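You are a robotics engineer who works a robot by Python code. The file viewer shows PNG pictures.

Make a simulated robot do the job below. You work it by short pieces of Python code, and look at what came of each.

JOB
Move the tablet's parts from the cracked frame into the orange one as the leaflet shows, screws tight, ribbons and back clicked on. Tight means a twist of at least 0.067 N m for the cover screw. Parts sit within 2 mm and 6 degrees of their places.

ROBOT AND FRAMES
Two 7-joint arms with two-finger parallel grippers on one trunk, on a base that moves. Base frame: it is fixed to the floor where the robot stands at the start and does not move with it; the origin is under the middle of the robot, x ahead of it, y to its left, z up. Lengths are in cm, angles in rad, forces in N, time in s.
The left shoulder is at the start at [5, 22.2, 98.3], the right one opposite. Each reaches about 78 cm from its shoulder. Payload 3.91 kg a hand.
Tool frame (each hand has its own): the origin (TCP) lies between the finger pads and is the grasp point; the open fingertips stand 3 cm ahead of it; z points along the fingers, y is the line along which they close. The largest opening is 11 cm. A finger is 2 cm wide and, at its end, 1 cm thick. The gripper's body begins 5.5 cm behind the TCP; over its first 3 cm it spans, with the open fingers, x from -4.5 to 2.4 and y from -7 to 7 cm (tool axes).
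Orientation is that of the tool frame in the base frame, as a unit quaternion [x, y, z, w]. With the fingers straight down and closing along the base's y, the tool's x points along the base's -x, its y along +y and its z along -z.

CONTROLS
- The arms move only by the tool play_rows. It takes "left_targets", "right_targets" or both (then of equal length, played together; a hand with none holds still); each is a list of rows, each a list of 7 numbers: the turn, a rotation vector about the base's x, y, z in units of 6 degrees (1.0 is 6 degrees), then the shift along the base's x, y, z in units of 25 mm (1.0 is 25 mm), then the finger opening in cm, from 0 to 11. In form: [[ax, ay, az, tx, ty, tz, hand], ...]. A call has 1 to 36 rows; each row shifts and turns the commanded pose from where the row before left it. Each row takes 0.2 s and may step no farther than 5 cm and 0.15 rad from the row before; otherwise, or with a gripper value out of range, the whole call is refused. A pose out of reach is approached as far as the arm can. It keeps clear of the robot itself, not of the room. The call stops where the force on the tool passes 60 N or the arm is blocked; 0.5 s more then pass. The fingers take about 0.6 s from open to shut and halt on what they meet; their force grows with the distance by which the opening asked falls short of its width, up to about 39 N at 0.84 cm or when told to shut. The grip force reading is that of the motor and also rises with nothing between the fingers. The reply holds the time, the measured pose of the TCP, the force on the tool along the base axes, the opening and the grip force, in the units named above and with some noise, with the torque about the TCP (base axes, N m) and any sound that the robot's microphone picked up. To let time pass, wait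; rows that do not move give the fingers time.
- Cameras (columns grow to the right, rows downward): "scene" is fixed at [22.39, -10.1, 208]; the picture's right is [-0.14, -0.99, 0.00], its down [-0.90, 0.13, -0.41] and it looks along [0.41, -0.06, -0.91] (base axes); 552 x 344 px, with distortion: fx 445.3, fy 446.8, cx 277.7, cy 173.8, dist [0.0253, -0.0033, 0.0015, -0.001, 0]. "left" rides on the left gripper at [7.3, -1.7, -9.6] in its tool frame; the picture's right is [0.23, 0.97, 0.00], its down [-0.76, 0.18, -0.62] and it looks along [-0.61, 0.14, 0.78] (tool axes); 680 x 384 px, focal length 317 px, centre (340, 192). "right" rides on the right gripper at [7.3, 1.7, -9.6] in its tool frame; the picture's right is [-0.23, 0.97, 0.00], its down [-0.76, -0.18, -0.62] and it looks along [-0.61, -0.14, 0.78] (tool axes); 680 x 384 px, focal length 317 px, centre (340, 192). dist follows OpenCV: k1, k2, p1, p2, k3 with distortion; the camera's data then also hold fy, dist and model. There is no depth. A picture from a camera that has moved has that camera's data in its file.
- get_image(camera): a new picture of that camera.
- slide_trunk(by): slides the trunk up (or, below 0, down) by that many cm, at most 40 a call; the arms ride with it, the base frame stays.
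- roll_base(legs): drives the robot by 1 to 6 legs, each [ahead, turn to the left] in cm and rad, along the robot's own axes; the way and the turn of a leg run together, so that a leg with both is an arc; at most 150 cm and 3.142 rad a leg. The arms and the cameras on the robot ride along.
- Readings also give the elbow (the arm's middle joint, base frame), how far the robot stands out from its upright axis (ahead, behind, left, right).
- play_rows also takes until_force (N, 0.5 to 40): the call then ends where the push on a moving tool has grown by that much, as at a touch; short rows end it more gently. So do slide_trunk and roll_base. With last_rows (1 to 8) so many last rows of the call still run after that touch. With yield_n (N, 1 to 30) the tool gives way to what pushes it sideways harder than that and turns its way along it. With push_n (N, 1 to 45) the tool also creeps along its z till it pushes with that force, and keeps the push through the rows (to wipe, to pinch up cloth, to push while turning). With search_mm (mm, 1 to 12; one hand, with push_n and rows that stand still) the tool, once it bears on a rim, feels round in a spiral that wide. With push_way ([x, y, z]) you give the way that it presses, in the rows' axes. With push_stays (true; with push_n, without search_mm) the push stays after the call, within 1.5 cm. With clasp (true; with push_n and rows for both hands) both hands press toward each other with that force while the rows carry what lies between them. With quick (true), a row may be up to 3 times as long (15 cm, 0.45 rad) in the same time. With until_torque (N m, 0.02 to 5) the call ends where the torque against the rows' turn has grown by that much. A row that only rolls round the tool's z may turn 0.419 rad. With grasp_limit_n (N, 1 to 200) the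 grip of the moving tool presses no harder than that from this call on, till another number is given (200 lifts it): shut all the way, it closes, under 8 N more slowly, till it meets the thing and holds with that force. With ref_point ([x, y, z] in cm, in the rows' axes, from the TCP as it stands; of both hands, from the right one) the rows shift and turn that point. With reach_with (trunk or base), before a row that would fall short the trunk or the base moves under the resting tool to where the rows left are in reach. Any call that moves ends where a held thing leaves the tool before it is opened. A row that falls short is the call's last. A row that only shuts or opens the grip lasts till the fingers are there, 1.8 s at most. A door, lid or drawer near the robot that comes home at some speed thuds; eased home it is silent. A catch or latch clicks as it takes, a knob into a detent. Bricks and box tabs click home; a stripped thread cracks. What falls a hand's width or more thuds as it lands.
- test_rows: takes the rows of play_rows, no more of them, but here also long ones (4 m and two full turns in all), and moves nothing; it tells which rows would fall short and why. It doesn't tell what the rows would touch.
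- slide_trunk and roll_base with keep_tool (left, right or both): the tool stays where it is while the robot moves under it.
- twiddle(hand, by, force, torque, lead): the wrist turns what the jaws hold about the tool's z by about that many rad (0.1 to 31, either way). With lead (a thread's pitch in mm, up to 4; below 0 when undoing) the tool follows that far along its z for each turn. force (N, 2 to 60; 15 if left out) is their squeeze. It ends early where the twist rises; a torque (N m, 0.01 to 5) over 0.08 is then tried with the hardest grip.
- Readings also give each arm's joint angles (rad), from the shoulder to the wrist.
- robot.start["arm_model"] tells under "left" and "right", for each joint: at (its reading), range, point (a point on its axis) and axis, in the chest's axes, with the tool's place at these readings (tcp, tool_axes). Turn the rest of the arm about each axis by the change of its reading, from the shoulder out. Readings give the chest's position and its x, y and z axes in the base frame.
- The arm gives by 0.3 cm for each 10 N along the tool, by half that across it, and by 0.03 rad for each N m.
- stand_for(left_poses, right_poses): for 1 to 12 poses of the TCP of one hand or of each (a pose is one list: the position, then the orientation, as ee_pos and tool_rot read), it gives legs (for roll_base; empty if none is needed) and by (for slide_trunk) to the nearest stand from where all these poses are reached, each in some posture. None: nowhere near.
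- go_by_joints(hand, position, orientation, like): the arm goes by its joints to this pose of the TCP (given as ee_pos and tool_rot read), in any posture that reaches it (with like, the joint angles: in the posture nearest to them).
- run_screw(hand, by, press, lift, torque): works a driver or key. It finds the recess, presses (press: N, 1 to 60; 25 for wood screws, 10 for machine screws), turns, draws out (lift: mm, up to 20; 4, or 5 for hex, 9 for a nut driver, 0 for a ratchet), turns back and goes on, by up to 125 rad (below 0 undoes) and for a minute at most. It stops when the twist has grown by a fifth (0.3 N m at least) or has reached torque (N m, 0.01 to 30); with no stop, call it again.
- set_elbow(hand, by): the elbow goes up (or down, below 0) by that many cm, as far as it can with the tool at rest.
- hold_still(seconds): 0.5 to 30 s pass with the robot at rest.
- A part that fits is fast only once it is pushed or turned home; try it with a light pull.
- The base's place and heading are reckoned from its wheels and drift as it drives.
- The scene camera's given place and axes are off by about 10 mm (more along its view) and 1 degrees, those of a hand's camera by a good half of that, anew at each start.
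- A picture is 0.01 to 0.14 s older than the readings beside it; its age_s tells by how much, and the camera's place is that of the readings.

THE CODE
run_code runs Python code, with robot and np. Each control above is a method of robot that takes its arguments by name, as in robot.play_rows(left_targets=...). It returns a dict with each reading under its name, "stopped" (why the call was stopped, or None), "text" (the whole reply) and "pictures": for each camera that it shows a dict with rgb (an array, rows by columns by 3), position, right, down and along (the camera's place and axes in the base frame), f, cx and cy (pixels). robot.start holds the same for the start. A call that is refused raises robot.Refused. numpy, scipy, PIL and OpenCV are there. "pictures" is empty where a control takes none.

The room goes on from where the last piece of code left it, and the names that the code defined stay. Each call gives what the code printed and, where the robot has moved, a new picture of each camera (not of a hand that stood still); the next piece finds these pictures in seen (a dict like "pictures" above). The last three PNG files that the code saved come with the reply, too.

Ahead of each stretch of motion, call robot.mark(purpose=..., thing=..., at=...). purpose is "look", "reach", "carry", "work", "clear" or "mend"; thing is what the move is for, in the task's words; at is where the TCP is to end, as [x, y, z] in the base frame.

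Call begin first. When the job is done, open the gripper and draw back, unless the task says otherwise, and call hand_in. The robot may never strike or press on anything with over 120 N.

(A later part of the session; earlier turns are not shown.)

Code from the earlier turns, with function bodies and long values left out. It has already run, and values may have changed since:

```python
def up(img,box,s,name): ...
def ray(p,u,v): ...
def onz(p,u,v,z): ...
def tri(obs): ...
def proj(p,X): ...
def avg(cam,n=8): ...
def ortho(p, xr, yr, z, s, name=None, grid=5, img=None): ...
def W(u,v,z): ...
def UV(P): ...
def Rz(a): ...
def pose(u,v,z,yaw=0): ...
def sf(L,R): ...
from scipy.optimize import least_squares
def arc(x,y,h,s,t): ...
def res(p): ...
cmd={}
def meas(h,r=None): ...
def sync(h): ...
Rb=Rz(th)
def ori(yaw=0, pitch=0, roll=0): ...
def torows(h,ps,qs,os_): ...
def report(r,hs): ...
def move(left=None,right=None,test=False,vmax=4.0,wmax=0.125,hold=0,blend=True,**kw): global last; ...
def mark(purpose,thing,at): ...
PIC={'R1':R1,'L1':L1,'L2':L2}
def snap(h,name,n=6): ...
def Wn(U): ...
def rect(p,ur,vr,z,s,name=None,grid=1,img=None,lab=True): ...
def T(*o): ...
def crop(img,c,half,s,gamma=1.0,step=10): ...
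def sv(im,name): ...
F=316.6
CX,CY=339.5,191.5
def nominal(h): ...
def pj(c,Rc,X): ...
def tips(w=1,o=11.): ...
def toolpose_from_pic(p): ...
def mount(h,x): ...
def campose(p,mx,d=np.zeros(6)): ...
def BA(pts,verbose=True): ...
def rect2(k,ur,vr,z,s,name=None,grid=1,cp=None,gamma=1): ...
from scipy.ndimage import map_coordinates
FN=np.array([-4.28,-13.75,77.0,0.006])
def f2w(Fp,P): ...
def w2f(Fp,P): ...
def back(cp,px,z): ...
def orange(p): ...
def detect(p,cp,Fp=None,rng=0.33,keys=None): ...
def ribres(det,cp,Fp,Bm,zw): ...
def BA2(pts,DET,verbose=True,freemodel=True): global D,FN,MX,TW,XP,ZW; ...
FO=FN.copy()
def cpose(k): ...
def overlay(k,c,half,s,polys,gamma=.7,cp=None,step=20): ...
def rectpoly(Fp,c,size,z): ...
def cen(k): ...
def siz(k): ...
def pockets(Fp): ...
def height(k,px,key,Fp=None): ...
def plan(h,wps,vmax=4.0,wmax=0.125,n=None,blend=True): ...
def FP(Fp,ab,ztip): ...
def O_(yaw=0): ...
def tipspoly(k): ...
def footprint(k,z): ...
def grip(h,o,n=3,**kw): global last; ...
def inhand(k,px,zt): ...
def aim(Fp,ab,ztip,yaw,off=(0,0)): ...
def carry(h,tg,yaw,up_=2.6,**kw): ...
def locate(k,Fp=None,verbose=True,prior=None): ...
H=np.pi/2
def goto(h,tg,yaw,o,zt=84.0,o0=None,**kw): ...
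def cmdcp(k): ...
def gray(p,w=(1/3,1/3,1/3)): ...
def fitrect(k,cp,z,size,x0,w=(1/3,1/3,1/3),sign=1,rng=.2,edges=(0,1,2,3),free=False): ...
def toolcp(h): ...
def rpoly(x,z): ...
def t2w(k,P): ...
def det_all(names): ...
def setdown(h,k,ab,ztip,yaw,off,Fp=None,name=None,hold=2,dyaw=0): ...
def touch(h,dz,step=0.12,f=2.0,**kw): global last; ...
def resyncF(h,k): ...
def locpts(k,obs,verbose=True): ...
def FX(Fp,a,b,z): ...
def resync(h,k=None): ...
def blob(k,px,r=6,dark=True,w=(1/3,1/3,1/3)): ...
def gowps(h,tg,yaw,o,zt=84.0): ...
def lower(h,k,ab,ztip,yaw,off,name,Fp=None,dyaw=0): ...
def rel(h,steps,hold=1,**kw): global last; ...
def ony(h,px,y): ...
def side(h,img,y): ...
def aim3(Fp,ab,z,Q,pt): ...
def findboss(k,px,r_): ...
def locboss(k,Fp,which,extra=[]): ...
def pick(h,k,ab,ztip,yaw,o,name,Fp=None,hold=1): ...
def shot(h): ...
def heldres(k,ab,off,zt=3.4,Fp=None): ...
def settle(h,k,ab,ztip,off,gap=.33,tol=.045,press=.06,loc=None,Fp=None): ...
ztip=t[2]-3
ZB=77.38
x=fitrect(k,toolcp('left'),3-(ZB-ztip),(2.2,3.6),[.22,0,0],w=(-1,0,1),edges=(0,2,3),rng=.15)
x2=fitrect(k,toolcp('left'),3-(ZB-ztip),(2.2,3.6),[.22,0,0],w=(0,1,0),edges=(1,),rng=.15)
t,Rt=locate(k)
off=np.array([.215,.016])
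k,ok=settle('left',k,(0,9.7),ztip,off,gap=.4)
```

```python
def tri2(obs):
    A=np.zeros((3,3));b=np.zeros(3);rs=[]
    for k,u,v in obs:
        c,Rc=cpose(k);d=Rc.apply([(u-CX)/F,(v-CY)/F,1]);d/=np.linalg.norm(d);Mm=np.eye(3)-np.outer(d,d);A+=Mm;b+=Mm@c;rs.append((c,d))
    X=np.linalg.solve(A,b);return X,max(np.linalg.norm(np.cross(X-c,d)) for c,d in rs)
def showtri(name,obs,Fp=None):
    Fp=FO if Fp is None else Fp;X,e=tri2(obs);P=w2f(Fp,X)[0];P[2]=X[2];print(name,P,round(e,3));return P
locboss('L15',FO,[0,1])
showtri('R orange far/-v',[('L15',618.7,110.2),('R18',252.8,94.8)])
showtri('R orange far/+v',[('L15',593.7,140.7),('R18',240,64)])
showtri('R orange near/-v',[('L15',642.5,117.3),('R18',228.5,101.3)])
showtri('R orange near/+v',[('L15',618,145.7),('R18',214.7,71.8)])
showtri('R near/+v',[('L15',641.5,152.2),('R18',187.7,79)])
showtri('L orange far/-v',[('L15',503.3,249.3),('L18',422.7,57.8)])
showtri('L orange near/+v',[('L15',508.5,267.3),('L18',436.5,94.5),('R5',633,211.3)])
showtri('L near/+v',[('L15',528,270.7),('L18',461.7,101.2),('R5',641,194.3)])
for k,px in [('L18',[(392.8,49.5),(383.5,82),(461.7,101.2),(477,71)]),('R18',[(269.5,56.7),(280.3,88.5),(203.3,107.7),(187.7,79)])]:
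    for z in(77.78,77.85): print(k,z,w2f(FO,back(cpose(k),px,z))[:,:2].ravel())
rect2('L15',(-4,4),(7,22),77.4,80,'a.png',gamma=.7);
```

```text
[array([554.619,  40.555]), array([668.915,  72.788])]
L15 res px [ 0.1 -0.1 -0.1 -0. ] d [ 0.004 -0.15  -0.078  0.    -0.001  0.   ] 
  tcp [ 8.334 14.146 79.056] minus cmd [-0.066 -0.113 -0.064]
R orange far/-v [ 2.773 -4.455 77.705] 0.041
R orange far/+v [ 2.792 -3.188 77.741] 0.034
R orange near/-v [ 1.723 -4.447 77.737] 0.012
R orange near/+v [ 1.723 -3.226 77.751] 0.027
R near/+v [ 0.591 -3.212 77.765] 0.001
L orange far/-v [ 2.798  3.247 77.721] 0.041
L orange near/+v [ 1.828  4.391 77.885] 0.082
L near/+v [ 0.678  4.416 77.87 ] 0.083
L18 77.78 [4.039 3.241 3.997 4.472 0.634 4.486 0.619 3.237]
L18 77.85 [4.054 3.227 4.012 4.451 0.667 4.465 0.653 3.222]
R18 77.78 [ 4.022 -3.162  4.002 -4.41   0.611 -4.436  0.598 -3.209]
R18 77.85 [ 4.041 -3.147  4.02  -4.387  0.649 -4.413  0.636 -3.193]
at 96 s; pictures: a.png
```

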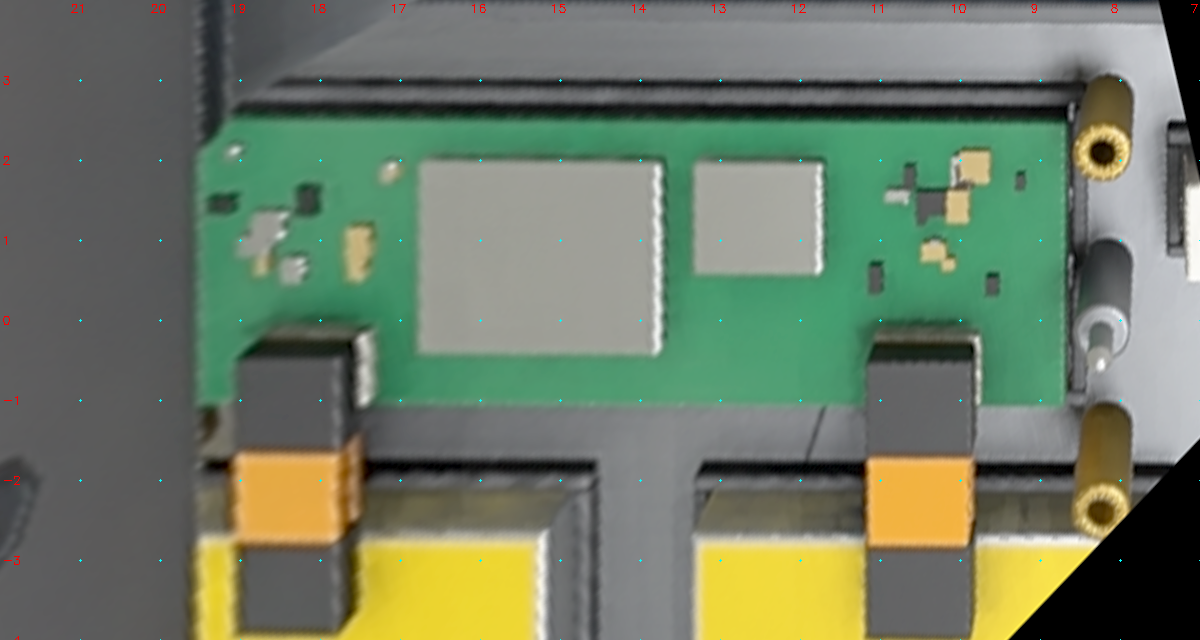

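```python
mark('clear','blue port board',cmd['left'][0]+[0,0,1.3])
grip('left',4.1,2)
tg=FP(FO,(2.3,3.7),77.68)
mark('reach','left ribbon',tg)
move(left=gowps('left',tg,H,4.1,zt=83.3),hold=1)
k=shot('left');t,Rt=locboss(k,FO,[2,3])
sv(overlay(k,(335,130),(110,100),5,[(rectpoly(FO,(2.3,3.8),(3.4,1.2),77.76),(0,255,0))]+footprint(k,77.6),.7),'a.png')
```

```text
t=96.8 stop=None
 left uvz=[-4.436 -3.835 80.26 ] err=[-0.194 -0.036 -0.015] rerr=[ 0.004 -0.001 -0.   ] F=[ 0.6 -0.2 -0.3] T=[-0.01 -0.01  0.  ] op=4.12 g=0.0 j=[ 1.93  0.09 -1.87  1.81 -1.27  1.24  0.04]
  >> left joints allow a turn about the tool's z of: [2.967, -3.665]
t=99.1 stop=None
 left uvz=[-1.813 18.102 80.81 ] err=[-0.001  0.132  0.13 ] rerr=[ 0.004 -0.001 -0.002] F=[-0.2 -0.4  5.2] T=[-0.04  0.1  -0.01] op=4.12 g=0.1 j=[ 2.01  0.83 -2.01  2.13 -1.38  1.33 -0.36]
  >> left joints allow a turn about the tool's z of: [2.618, -3.491]
[array([222.655, 151.864]), array([323.715, 180.228])]
L108 res px [ 1.9  4.3 -2.  -4.4] d [-0.164  0.643 -0.799  0.    -0.005  0.011] 
  tcp [-1.952 18.725 80.014] minus cmd [-0.14   0.754 -0.666]
at 99 s; pictures: scene, left, a.png
```

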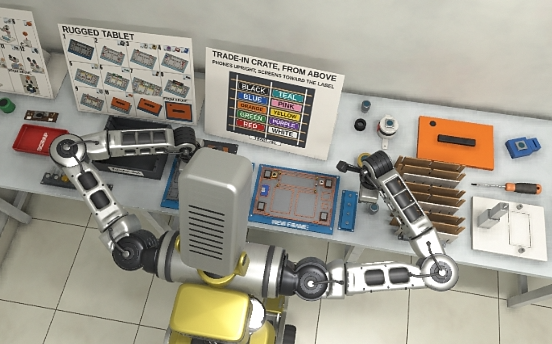

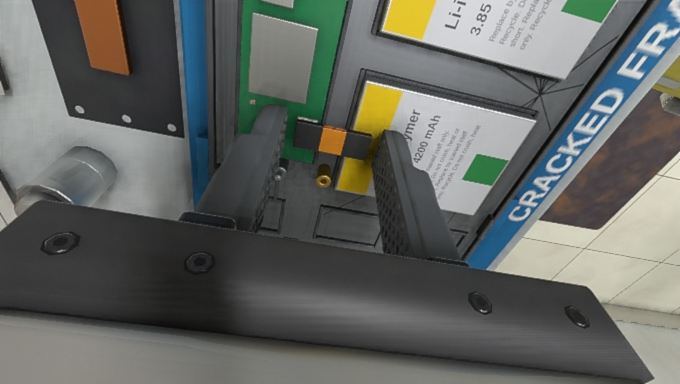

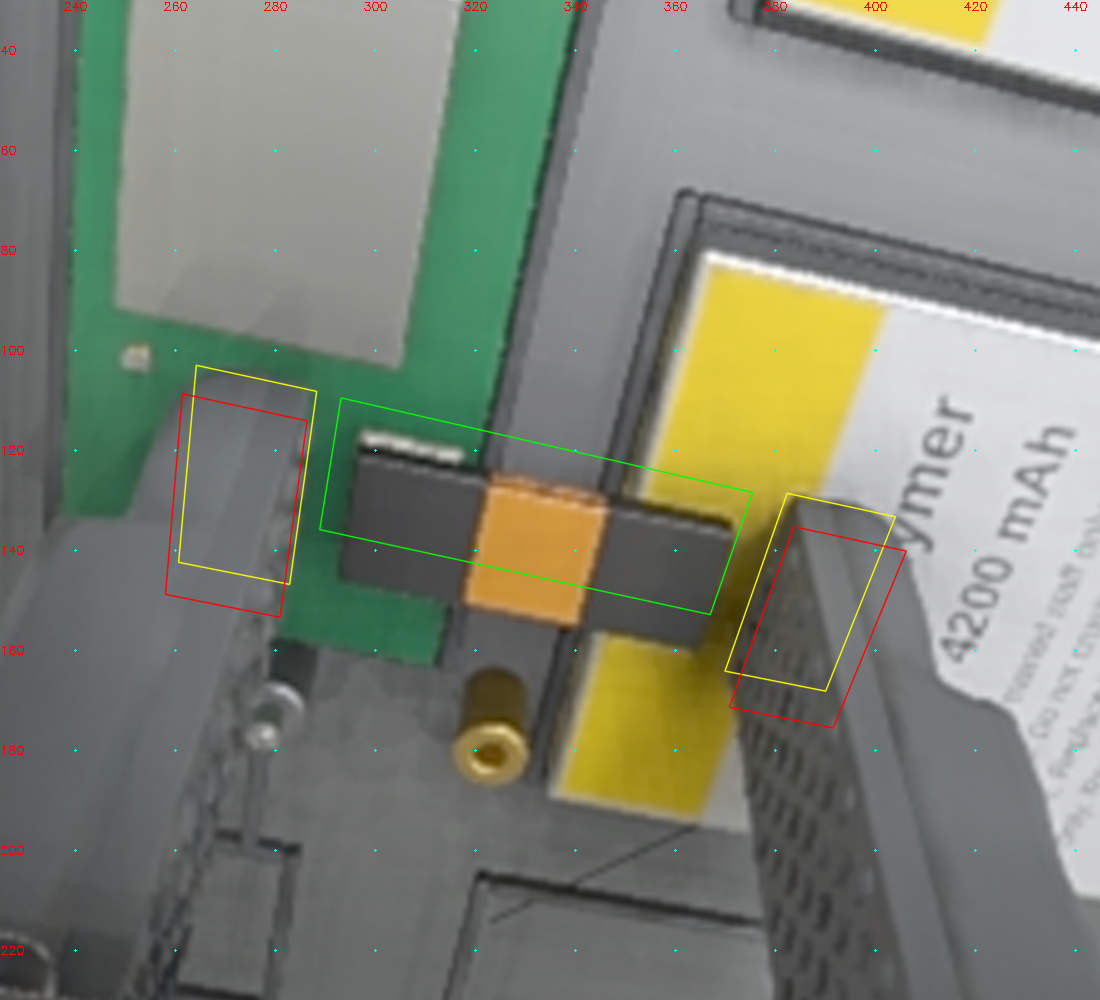

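```python
t,Rt=locboss(k,FO,[3])
grip('left',3.0)
kA=shot('left');t,Rt=locboss(kA,FO,[3]);ztipL=t[2]-3
mark('work','left ribbon',cmd['left'][0]+[0,0,.7])
rel('left',[(0,0,.15),(0,0,.15),(0,0,.2),(0,0,.2)],hold=1)
kB=shot('left');locboss(kB,FO,[3])
sv(np.hstack([overlay(kA,(330,130),(60,70),6,pockets(FO),.7),overlay(kB,(330,130),(60,70),6,pockets(FO),.7)]),'a.png')
```

```text
[array([323.715, 180.228])]
L108 res px [-0.  -0.1] d [ 0.035 -0.101 -0.077 -0.    -0.    -0.   ] 
  tcp [-1.753 17.981 80.735] minus cmd [0.059 0.011 0.055]
t=100.1 stop=None
 left uvz=[-1.791 18.099 80.81 ] err=[0.021 0.128 0.13 ] rerr=[ 0.    -0.003 -0.002] F=[2.4 1.  5.5] T=[0.01 0.04 0.  ] op=3.33 g=15.0 j=[ 2.01  0.83 -2.01  2.13 -1.38  1.33 -0.36]
  >> left joints allow a turn about the tool's z of: [2.618, -3.491]
[array([324.085, 180.582])]
L109 res px [-0.  -0.1] d [ 0.032 -0.121 -0.091 -0.    -0.    -0.   ] 
  tcp [-1.734 17.97  80.746] minus cmd [ 0.078 -0.     0.066]
t=101.3 stop=None
 left uvz=[-1.863 17.929 81.29 ] err=[-0.051 -0.042 -0.09 ] rerr=[ 0.002 -0.001 -0.002] F=[-0.5 -0.4  0.6] T=[-0.01  0.02 -0.01] op=3.33 g=15.4 j=[ 2.02  0.84 -2.    2.14 -1.37  1.34 -0.37]
  >> left joints allow a turn about the tool's z of: [2.618, -3.491]
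[array([323.113, 174.414])]
L110 res px [-0. -0.] d [ 0.057 -0.032 -0.028 -0.    -0.    -0.   ] 
  tcp [-1.797 17.932 81.284] minus cmd [ 0.016 -0.038 -0.096]
at 101 s; pictures: scene, left, a.png
```

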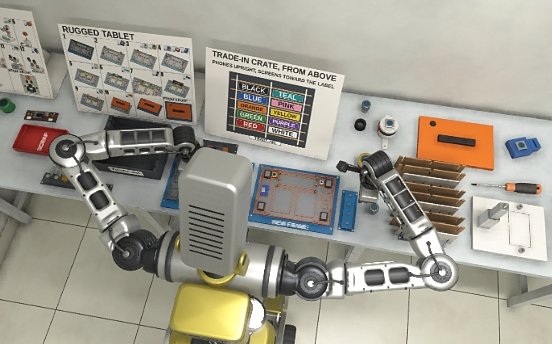

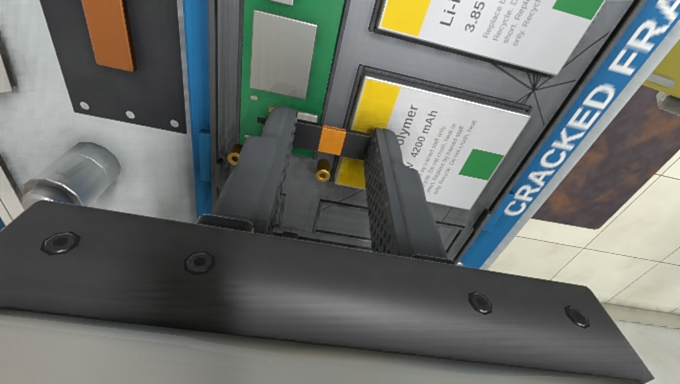

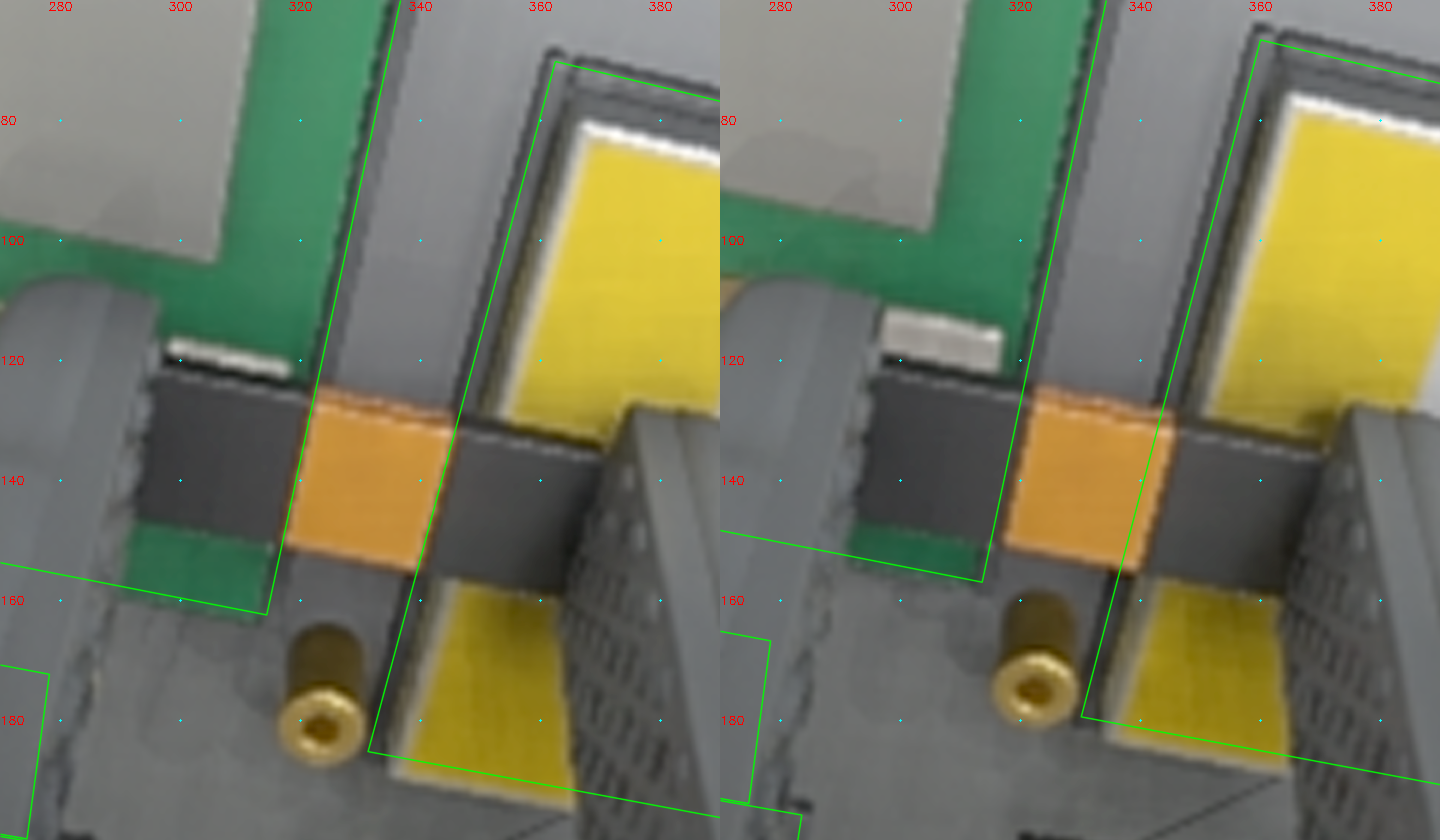

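```python
RIBL_ZTIP=ztipL
xr=fitrect(kB,toolcp('left'),3-(77.8-ztipL),(1.2,1.1),[0,0,0],w=(1,0,-1),free=True)
LWAIT=W(-2,40,89)
p0=cmd['left'][0]
wl=[(p0+Rb.apply([0,1,3.5]),None,None,2.2),(W(-2,26,88.5),None,None,3.5),(LWAIT,None,None,4)]
tg=FP(FO,(1.3,-9.6),77.36)
mark('reach','red part',tg)
move(left=wl,right=gowps('right',tg,-H,2.6,zt=83.6),hold=1)
k=shot('right');t,Rt=locboss(k,FO,[1])
sv(overlay(k,(335,120),(100,75),6,pockets(FO)+footprint(k,77.3),.7),'a.png')
```

```text
fit L110 [-0.089  0.019 -0.004  1.334  1.056] n 48 med res 0.0019
t=104.7 stop=None
 left uvz=[-2.181 40.075 88.79 ] err=[-0.181  0.075 -0.21 ] rerr=[ 0.002 -0.001 -0.   ] F=[-0.9  0.  -0.8] T=[0.01 0.   0.04] op=3.33 g=15.6 j=[ 2.19  1.42 -1.92  1.92 -1.4   1.78 -1.08]
 right uvz=[-3.042  4.615 80.42 ] err=[-0.158 -0.061  0.06 ] rerr=[ 0.003 -0.002  0.005] F=[ 0.2  0.2 -0.4] T=[-0.01 -0.03 -0.02] op=2.65 g=0.2 j=[ 1.82  0.13 -1.78  1.78 -1.36  1.35  0.03]
  >> left joints allow a turn about the tool's z of: [1.92, -4.014]
  >> right joints allow a turn about the tool's z of: [3.665, -2.967]
[array([339.654,  64.446])]
R111 res px [ 0.1 -0.1] d [ 0.136  0.076 -0.031  0.    -0.    -0.   ] 
  tcp [-2.908  4.713 80.341] minus cmd [-0.024  0.036 -0.019]
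at 105 s; pictures: scene, right, left, a.png
```

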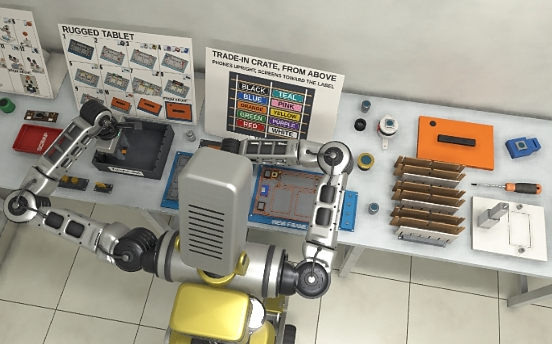

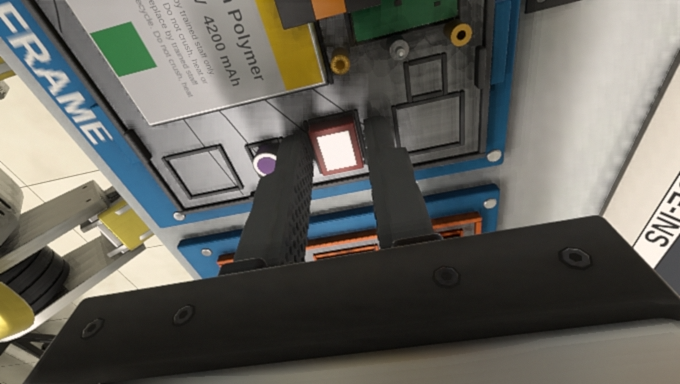

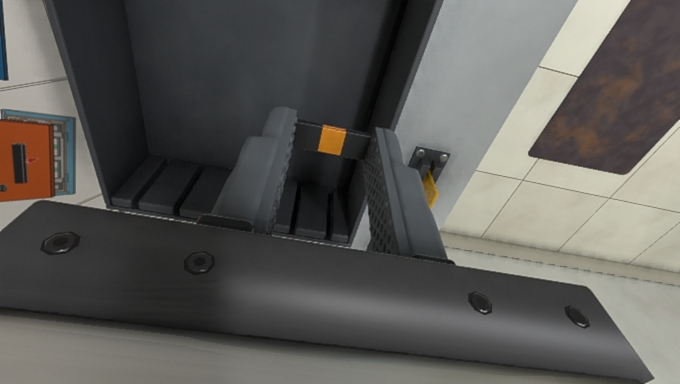

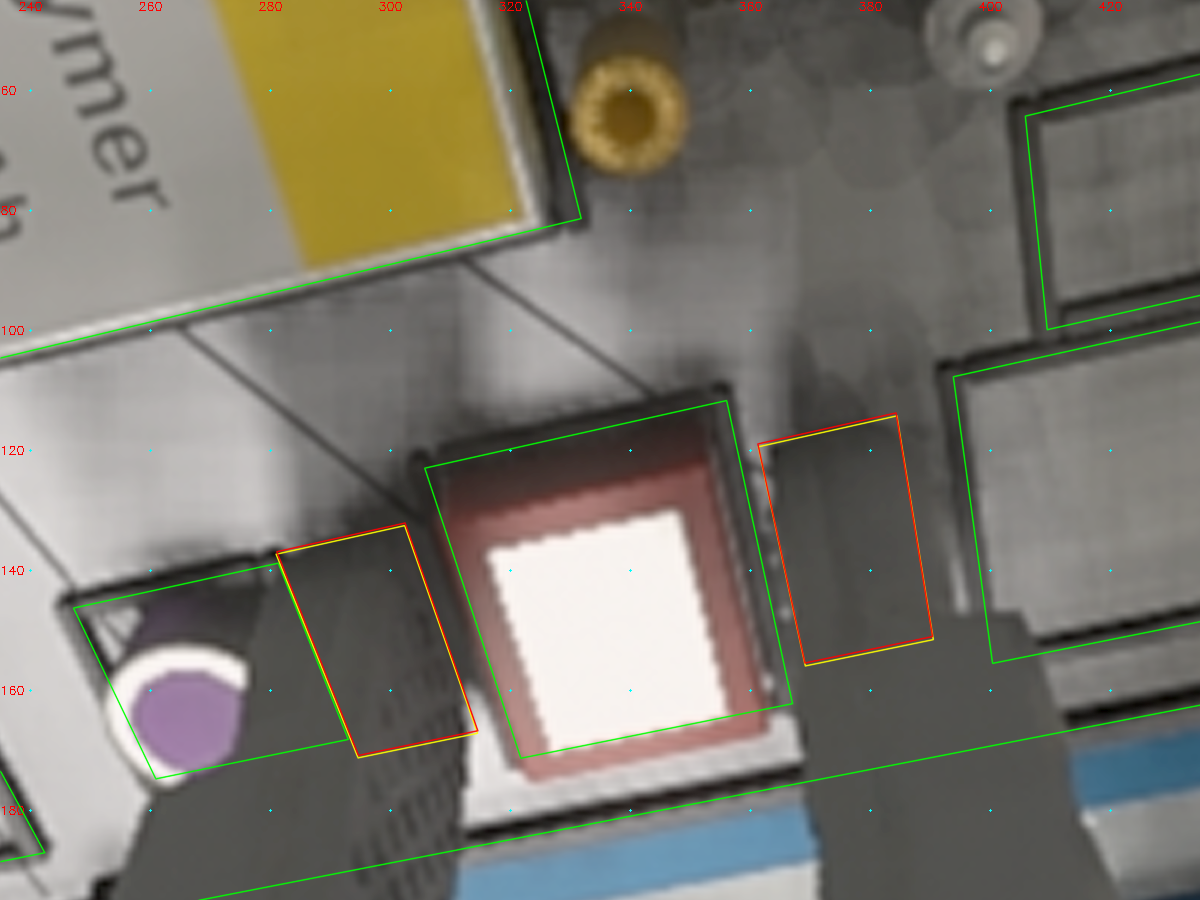

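```python
grip('right',1.62)
k=shot('right');t,Rt=locboss(k,FO,[0,1]);ztip=t[2]-3
ZR=77.68
x=fitrect(k,toolcp('right'),3-(ZR-ztip),(1.8,1.42),[-.12,0,0],w=(0,1,0),free=True);off=x[:2]
print('part in old frame',w2f(FO,t2w(k,[*off,3]))[0][:2]-[1.3,-9.7])
mark('carry','red part',aim(FN,(1.3,-9.7),ztip,-H,off))
carry('right',aim(FN,(1.3,-9.7),ztip+.9,-H,off),-H,up_=2.9,hold=1)
k=shot('right');t,Rt=locate(k)
x=fitrect(k,toolcp('right'),3-(ZR-ztip),(1.8,1.42),[-.12,0,0],w=(0,1,0),free=True);off=x[:2];print(heldres(k,np.array([1.3,-9.7]),off))
sv(overlay(k,(335,135),(80,60),7,pockets(FN)+[(t2w(k,rpoly(np.array([*off,x[2],2.4,2.0]),3-(ZR-.02-ztip))),(255,0,0)),(t2w(k,rpoly(np.array([*off,x[2],2.4,2.0]),3-(76.89-ztip))),(255,255,0))],.7),'a.png')
```

```text
t=105.7 stop=None
 right uvz=[-2.917  4.55  80.37 ] err=[-0.032 -0.126  0.01 ] rerr=[ 0.003 -0.002  0.005] F=[-0.3 -1.1  2.5] T=[-0.02  0.04  0.03] op=1.95 g=11.2 j=[ 1.82  0.13 -1.78  1.78 -1.36  1.35  0.03]
  >> right joints allow a turn about the tool's z of: [3.665, -2.967]
[array([460.694,  33.441]), array([340.024,  63.36 ])]
R112 res px [-0.1  0.   0.1 -0.1] d [ 0.05   0.122 -0.078  0.     0.    -0.   ] 
  tcp [-2.933  4.664 80.299] minus cmd [-0.048 -0.012 -0.061]
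fit R112 [-0.058 -0.011  0.003  1.8    1.394] n 48 med res 0.0053
part in old frame [-0.054  0.037]
t=108.5 stop=None
 right uvz=[ -3.162 -23.442  81.44 ] err=[-0.137 -0.077  0.241] rerr=[ 0.003 -0.002  0.005] F=[-0.5  1.1  0.5] T=[-0.01 -0.    0.02] op=1.95 g=11.5 j=[ 1.89  1.12 -1.86  2.21 -1.46  1.49 -0.5 ]
  >> right joints allow a turn about the tool's z of: [3.491, -2.443]
R113 n 151 rms 0.0098 d [ 0.121  0.061 -0.146  0.001  0.001  0.001] sd [0.007 0.006 0.006 0.001 0.001 0.001] 
  tcp [ -3.097 -23.391  81.274] minus cmd [-0.071 -0.026  0.075] rot [ 0.002 -0.002  0.005]
fit R113 [-0.052 -0.01  -0.004  1.807  1.404] n 48 med res 0.0025
(array([-0.065, -0.012]), np.float64(78.27441405235913))
at 108 s; pictures: scene, right, a.png
```

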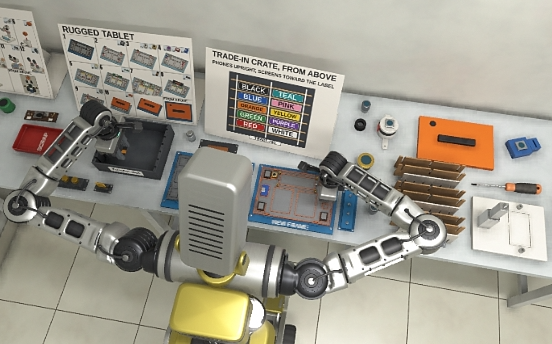

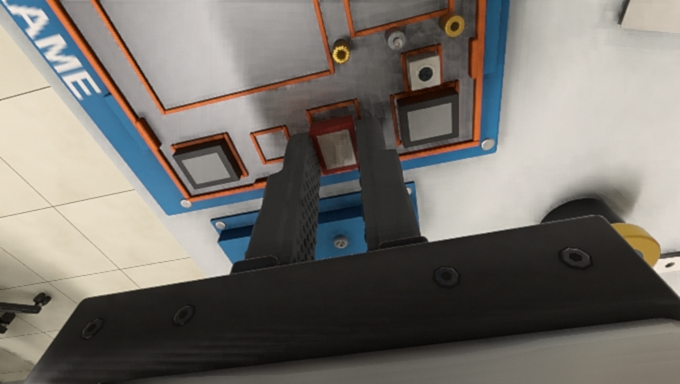

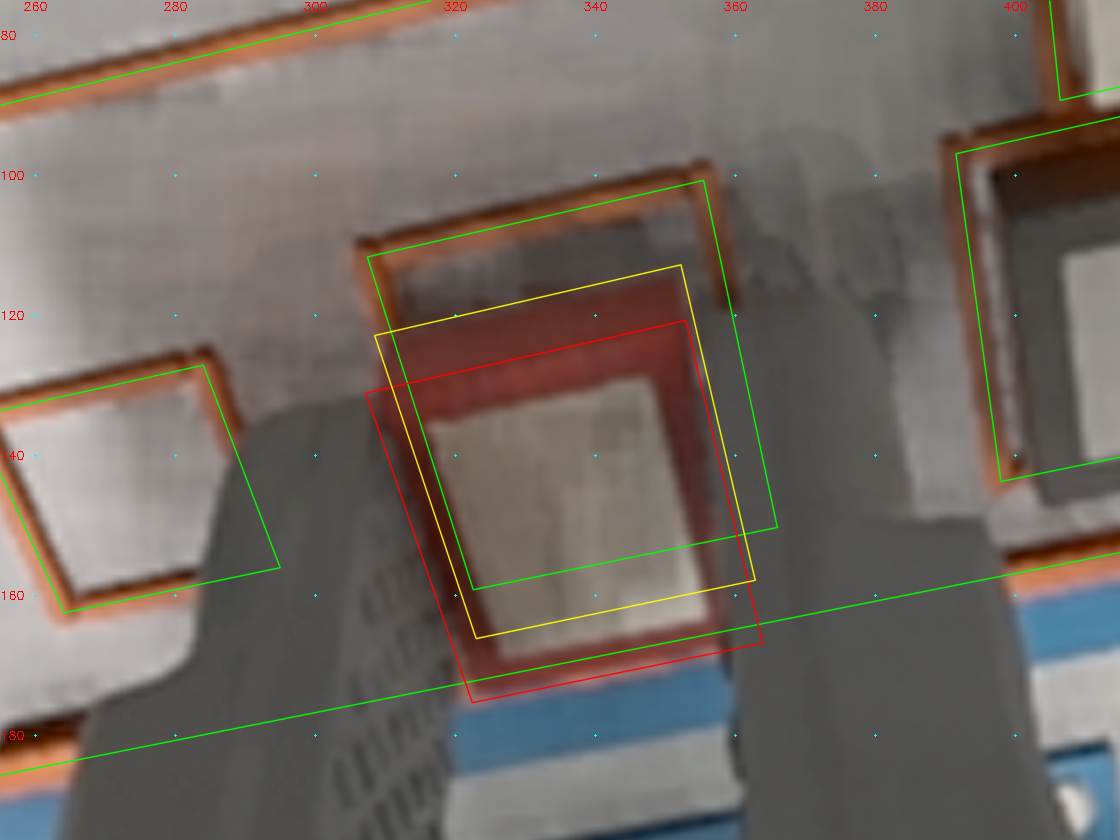

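```python
off=np.array([-.07,-.015])
k,ok=settle('right',k,(1.3,-9.7),ztip,off,gap=.4)
sv(overlay(k,(335,135),(80,60),6,pockets(FN),.7),'a.png')
```

```text
t=109.5 stop=None
 right uvz=[ -3.055 -23.45   80.8  ] err=[-0.099 -0.115  0.176] rerr=[ 0.003 -0.002  0.005] F=[ 0.7 -0.3 -0.5] T=[ 0.02 -0.03  0.01] op=1.95 g=11.6 j=[ 1.87  1.12 -1.86  2.2  -1.48  1.48 -0.5 ]
  >> right joints allow a turn about the tool's z of: [3.491, -2.443]
R114 off by [ 0.064 -0.017] tip above seat 0.359
at 110 s; pictures: scene, right, a.png
```

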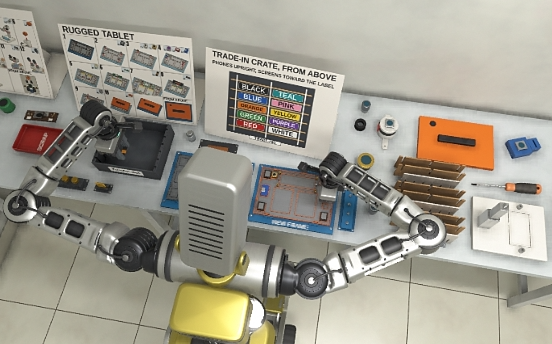

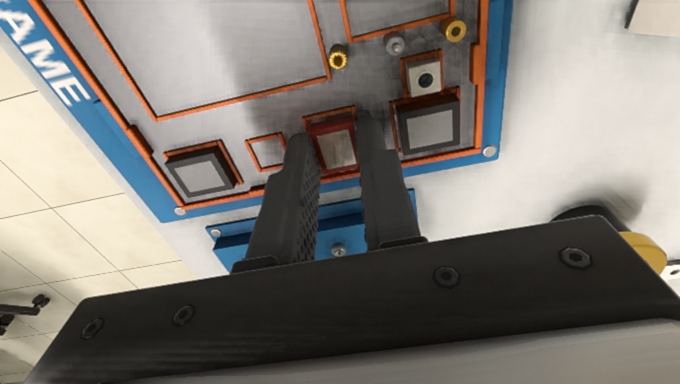

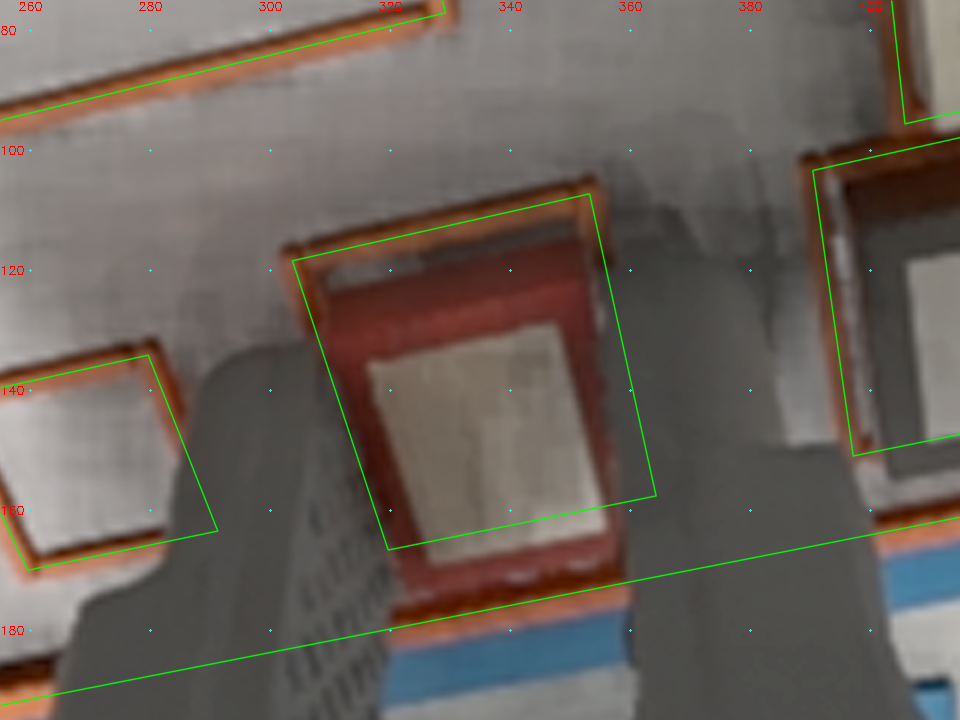

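```python
def finish(h,k,ab,ztip,off,gain=1.0,press=.06,loc=None,Fp=None):
    loc=loc or (lambda k:locate(k,verbose=False));ab=np.array(ab,float)
    e,z=heldres(k,ab,off,Fp=Fp);resync(h,k);dz=z-ztip+press
    rel(h,[(-e[0]*gain,-e[1]*gain,-dz*.15),(0,0,-dz*.35),(0,0,-dz*.3),(0,0,-dz*.2)],hold=2)
    k=shot(h);loc(k);e,z=heldres(k,ab,off,Fp=Fp);print(k,'DOWN off by',e,'tip above seat',round(z-ztip,3));return k
k=finish('right',k,(1.3,-9.7),ztip,off)
sv(overlay(k,(335,135),(80,60),6,pockets(FN),.7),'a.png')
```

```text
t=110.9 stop=None
 right uvz=[ -3.114 -23.395  80.33 ] err=[-0.086 -0.033  0.091] rerr=[ 0.    -0.003  0.005] F=[-0.5 -1.   5.4] T=[ 0.01  0.   -0.03] op=1.95 g=11.6 j=[ 1.86  1.12 -1.87  2.2  -1.49  1.47 -0.5 ]
  >> right joints allow a turn about the tool's z of: [3.491, -2.443]
R115 DOWN off by [0.037 0.049] tip above seat 0.064
at 111 s; pictures: scene, a.png
```

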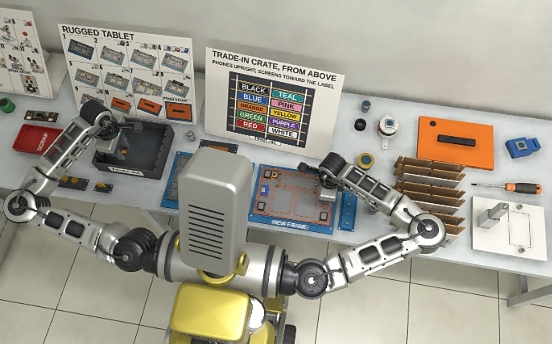

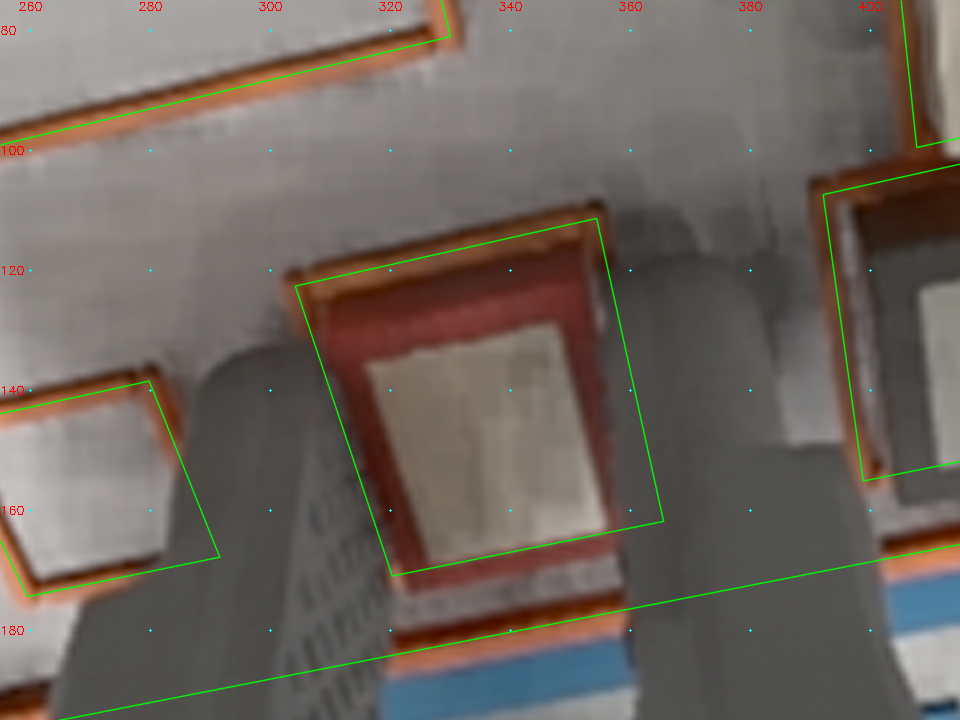

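```python
mark('clear','red part',cmd['right'][0]+[0,0,1.3])
grip('right',2.5,2)
k=shot('right');locate(k,verbose=False)
x=fitrect(k,cpose(k),ZR,(1.4,1.8),[*f2w(FN,[1.3,-9.7,0])[0,:2],0],w=(0,1,0),free=True);print('red at',w2f(FN,[*x[:2],0])[0][:2])
tg=FP(FO,(-2.0,-9.6),77.38)
mark('reach','purple motor',tg)
move(right=gowps('right',tg,-H,2.3,zt=83.2),hold=1)
k=shot('right');t,Rt=locboss(k,FO,[0,1])
sv(overlay(k,(335,120),(100,75),6,pockets(FO)+footprint(k,77.3),.7),'a.png')
```

```text
t=112.1 stop=None
 right uvz=[ -3.117 -23.386  80.33 ] err=[-0.089 -0.024  0.091] rerr=[ 0.003 -0.002  0.005] F=[ 0.8  0.1 -0.7] T=[ 0.02  0.01 -0.03] op=2.53 g=0.1 j=[ 1.86  1.12 -1.87  2.2  -1.48  1.47 -0.5 ]
  >> right joints allow a turn about the tool's z of: [3.491, -2.443]
fit R116 [ -3.008 -23.383  -0.003   1.412   1.818] n 48 med res 0.0017
red at [ 1.328 -9.66 ]
t=114.8 stop=None
 right uvz=[-6.164  4.566 80.46 ] err=[ 0.02  -0.128  0.08 ] rerr=[ 0.002 -0.001  0.005] F=[ 0.8 -0.4 -0.7] T=[ 0.02 -0.03 -0.04] op=2.33 g=0.3 j=[ 1.81  0.13 -1.75  1.88 -1.38  1.36  0.14]
  >> right joints allow a turn about the tool's z of: [3.665, -3.142]
[array([427.611,  42.694])]
R117 res px [ 0.  -0.1] d [ 0.066  0.168 -0.036  0.    -0.     0.   ] 
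  tcp [-6.115  4.737 80.392] minus cmd [0.069 0.043 0.012]
at 115 s; pictures: scene, right, a.png
```

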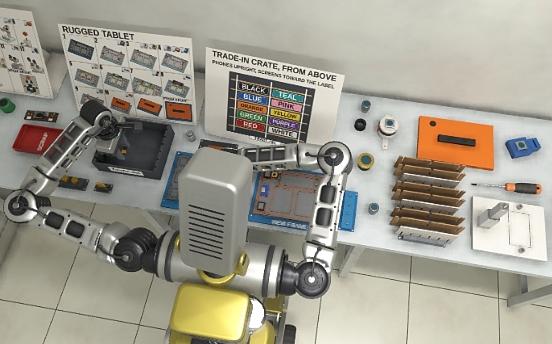

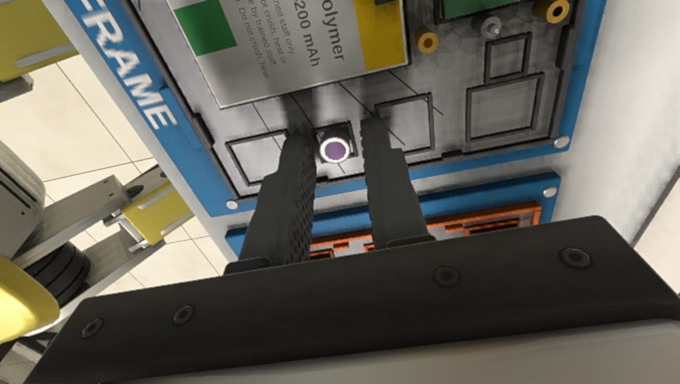

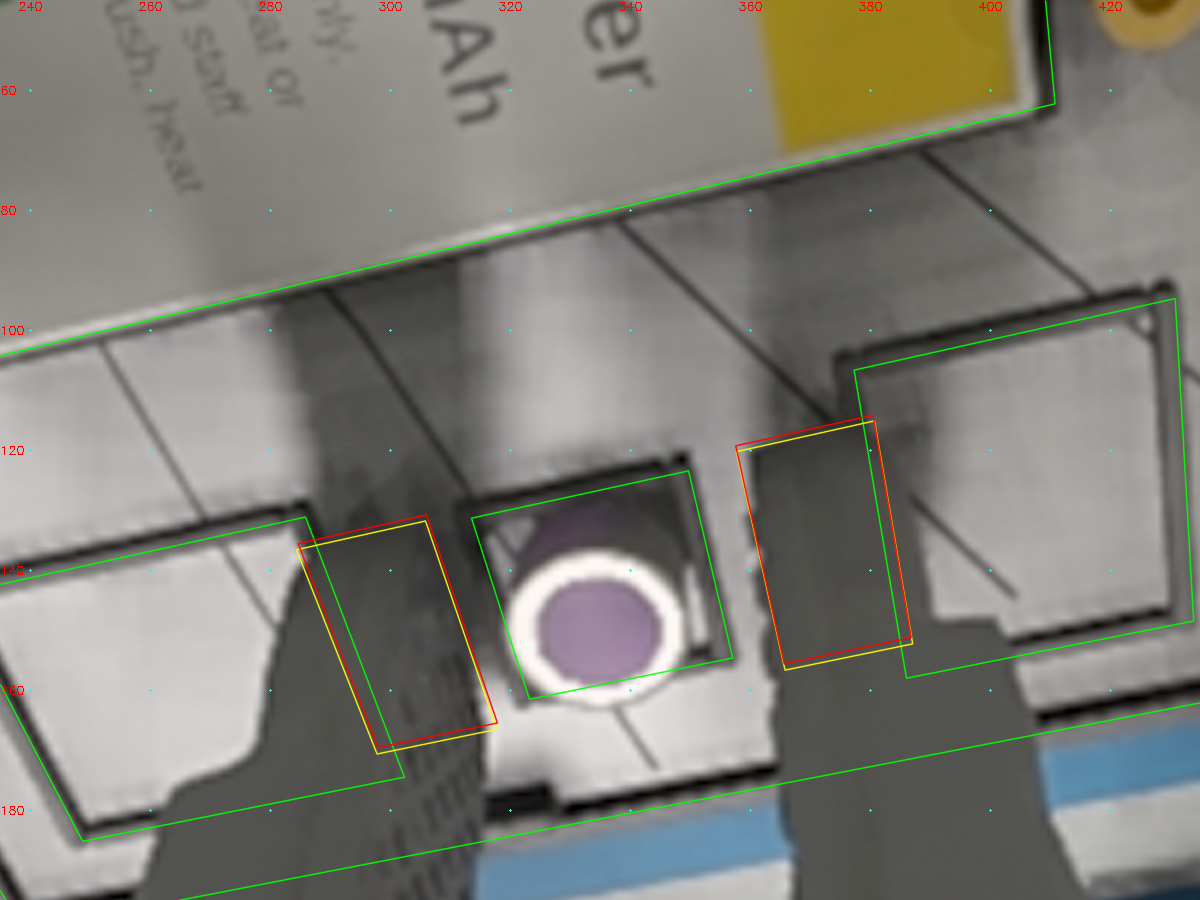

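```python
def fitcirc(k,cp,z,r,x0,w=(1/3,1/3,1/3),sign=1,rng=.15,angs=None):
    G=gray(PIC[k],w);x=np.array([*x0,r],float);angs=np.linspace(0,2*np.pi,36,endpoint=False) if angs is None else angs
    for it in range(4):
        E=[];ts=np.linspace(-rng,rng,31)
        for a in angs:
            P=np.c_[x[0]+(x[2]+ts)*np.cos(a),x[1]+(x[2]+ts)*np.sin(a),np.full(31,z)];px=pj(*cp,P)
            pr=map_coordinates(G,[px[:,1],px[:,0]],order=3,prefilter=False);g=-sign*np.gradient(pr);i=np.argmax(g)
            if i in(0,30) or g[i]<=0: continue
            d=(g[i-1]-g[i+1])/(2*(g[i-1]-2*g[i]+g[i+1])-1e-9);E.append(P[i,:2]+d*(P[i+1,:2]-P[i,:2]))
        E=np.array(E);s=least_squares(lambda y:np.r_[(np.linalg.norm(E-y[:2],axis=1)-y[2])/.015,(y[2]-r)/.05],x,loss='cauchy');x=s.x
    print('circ',k,x,len(E),(np.median(np.abs(s.fun))*.015).round(4));return x
grip('right',1.02)
k=shot('right');t,Rt=locboss(k,FO,[1]);ztip=t[2]-3
ZP=77.67
x=fitcirc(k,toolcp('right'),3-(ZP-ztip),.5,[-.14,0],w=(0,1,0),sign=-1);off=x[:2]
print('part in old frame',w2f(FO,t2w(k,[*off,3]))[0][:2]-[-2,-9.7])
mark('carry','purple motor',aim(FN,(-2,-9.7),ztip,-H,off))
carry('right',aim(FN,(-2,-9.7),ztip+.9,-H,off),-H,up_=2.9,hold=1)
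k=shot('right');t,Rt=locate(k)
x=fitcirc(k,toolcp('right'),3-(ZP-ztip),.5,off,w=(.5,-1,.5),sign=1);print(heldres(k,np.array([-2,-9.7]),off))
def cpoly(c,r,z): a=np.linspace(0,2*np.pi,40);return np.c_[c[0]+r*np.cos(a),c[1]+r*np.sin(a),np.full(40,z)]
sv(overlay(k,(335,135),(60,45),9,pockets(FN)+[(t2w(k,cpoly(off,.7,3-(ZP-ztip))),(255,0,0)),(t2w(k,cpoly(off,.7,3-(76.89-ztip))),(255,255,0))],.7),'a.png')
```

```text
t=115.8 stop=None
 right uvz=[-6.183  4.56  80.46 ] err=[ 0.001 -0.134  0.08 ] rerr=[0.003 0.    0.005] F=[-0.6  0.   0.4] T=[0.01 0.01 0.01] op=1.32 g=10.7 j=[ 1.81  0.13 -1.75  1.88 -1.38  1.36  0.14]
  >> right joints allow a turn about the tool's z of: [3.665, -3.142]
[array([429.877,  42.223])]
R118 res px [-0.  -0.1] d [ 0.015  0.172 -0.048  0.     0.     0.   ] 
  tcp [-6.187  4.733 80.38 ] minus cmd [-0.002  0.039 -0.   ]
circ R118 [-0.145 -0.034  0.479] 36 0.0036
part in old frame [-0.038  0.001]
t=118.5 stop=None
 right uvz=[ -6.24  -23.267  81.23 ] err=[ 0.062 -0.006 -0.05 ] rerr=[0.003 0.    0.005] F=[-0.2 -0.4 -0.5] T=[ 0.02 -0.    0.02] op=1.30 g=9.5 j=[ 1.88  1.18 -1.84  2.33 -1.47  1.5  -0.44]
  >> right joints allow a turn about the tool's z of: [3.316, -2.443]
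R119 n 118 rms 0.0258 d [0.122 0.004 0.098 0.001 0.001 0.001] sd [0.008 0.007 0.006 0.001 0.001 0.001] 
  tcp [ -6.145 -23.274  81.317] minus cmd [ 0.157 -0.014  0.037] rot [0.003 0.002 0.005]
circ R119 [-0.14  -0.035  0.468] 36 0.0045
(array([ 0.152, -0.001]), np.float64(78.31655756839268))
at 119 s; pictures: scene, right, a.png
```

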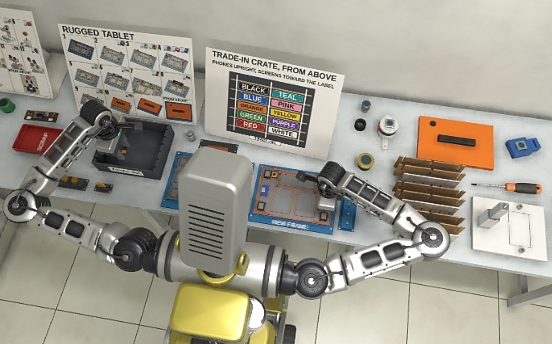

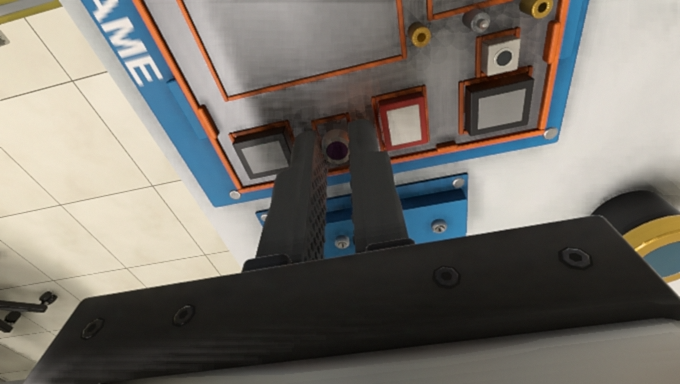

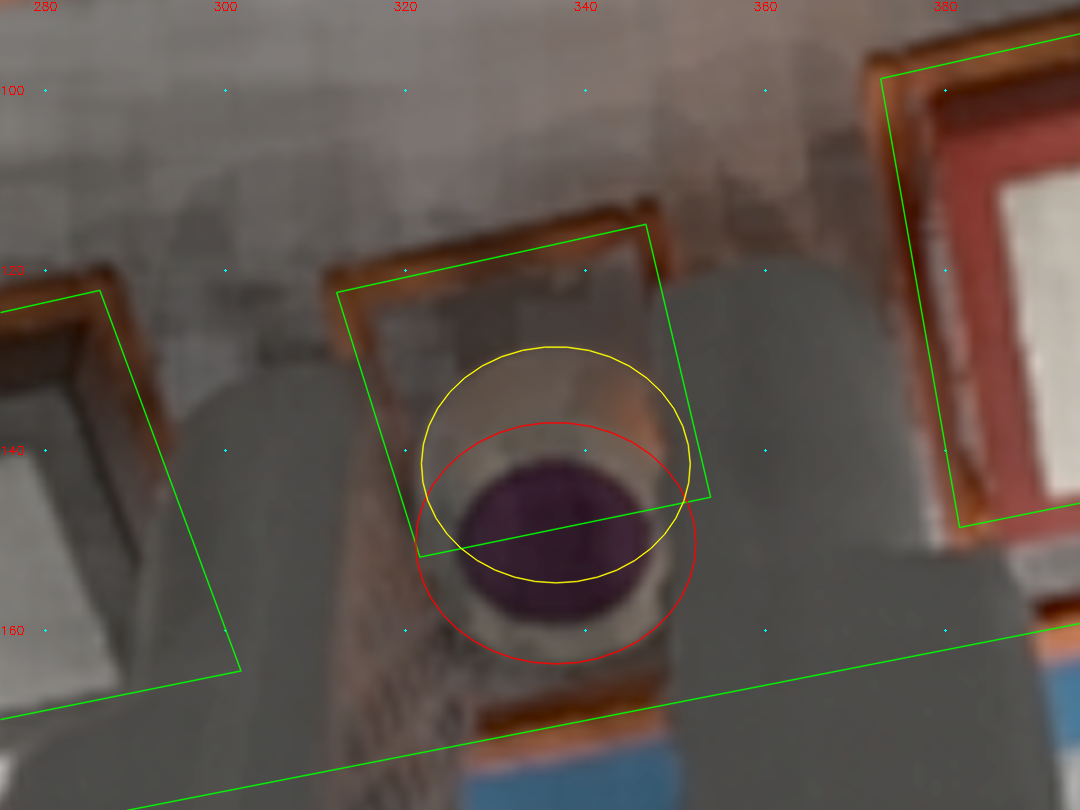

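```python
k,ok=settle('right',k,(-2,-9.7),ztip,off,gap=.42)
if not ok:
    e,z=heldres(k,np.array([-2,-9.7]),off)
    if np.abs(e).max()<.09: k=finish('right',k,(-2,-9.7),ztip,off)
sv(overlay(k,(335,135),(60,45),8,pockets(FN),.6),'a.png')
```

```text
t=119.6 stop=None
 right uvz=[ -6.331 -23.212  80.81 ] err=[0.123 0.047 0.047] rerr=[0.003 0.    0.005] F=[ 0.1  0.8 -0.5] T=[0.04 0.03 0.02] op=1.30 g=9.8 j=[ 1.87  1.18 -1.84  2.33 -1.48  1.5  -0.44]
  >> right joints allow a turn about the tool's z of: [3.316, -2.443]
R120 off by [-0.008  0.025] tip above seat 0.383
t=120.7 stop=None
 right uvz=[ -6.614 -23.312  80.41 ] err=[-0.314 -0.053  0.09 ] rerr=[0.    0.    0.005] F=[ 0.1 -0.8  3.5] T=[-0.03  0.03  0.03] op=1.30 g=9.9 j=[ 1.86  1.18 -1.85  2.34 -1.5   1.49 -0.43]
  >> right joints allow a turn about the tool's z of: [3.316, -2.443]
R121 DOWN off by [-0.038  0.021] tip above seat -0.033
at 121 s; pictures: scene, right, a.png
```

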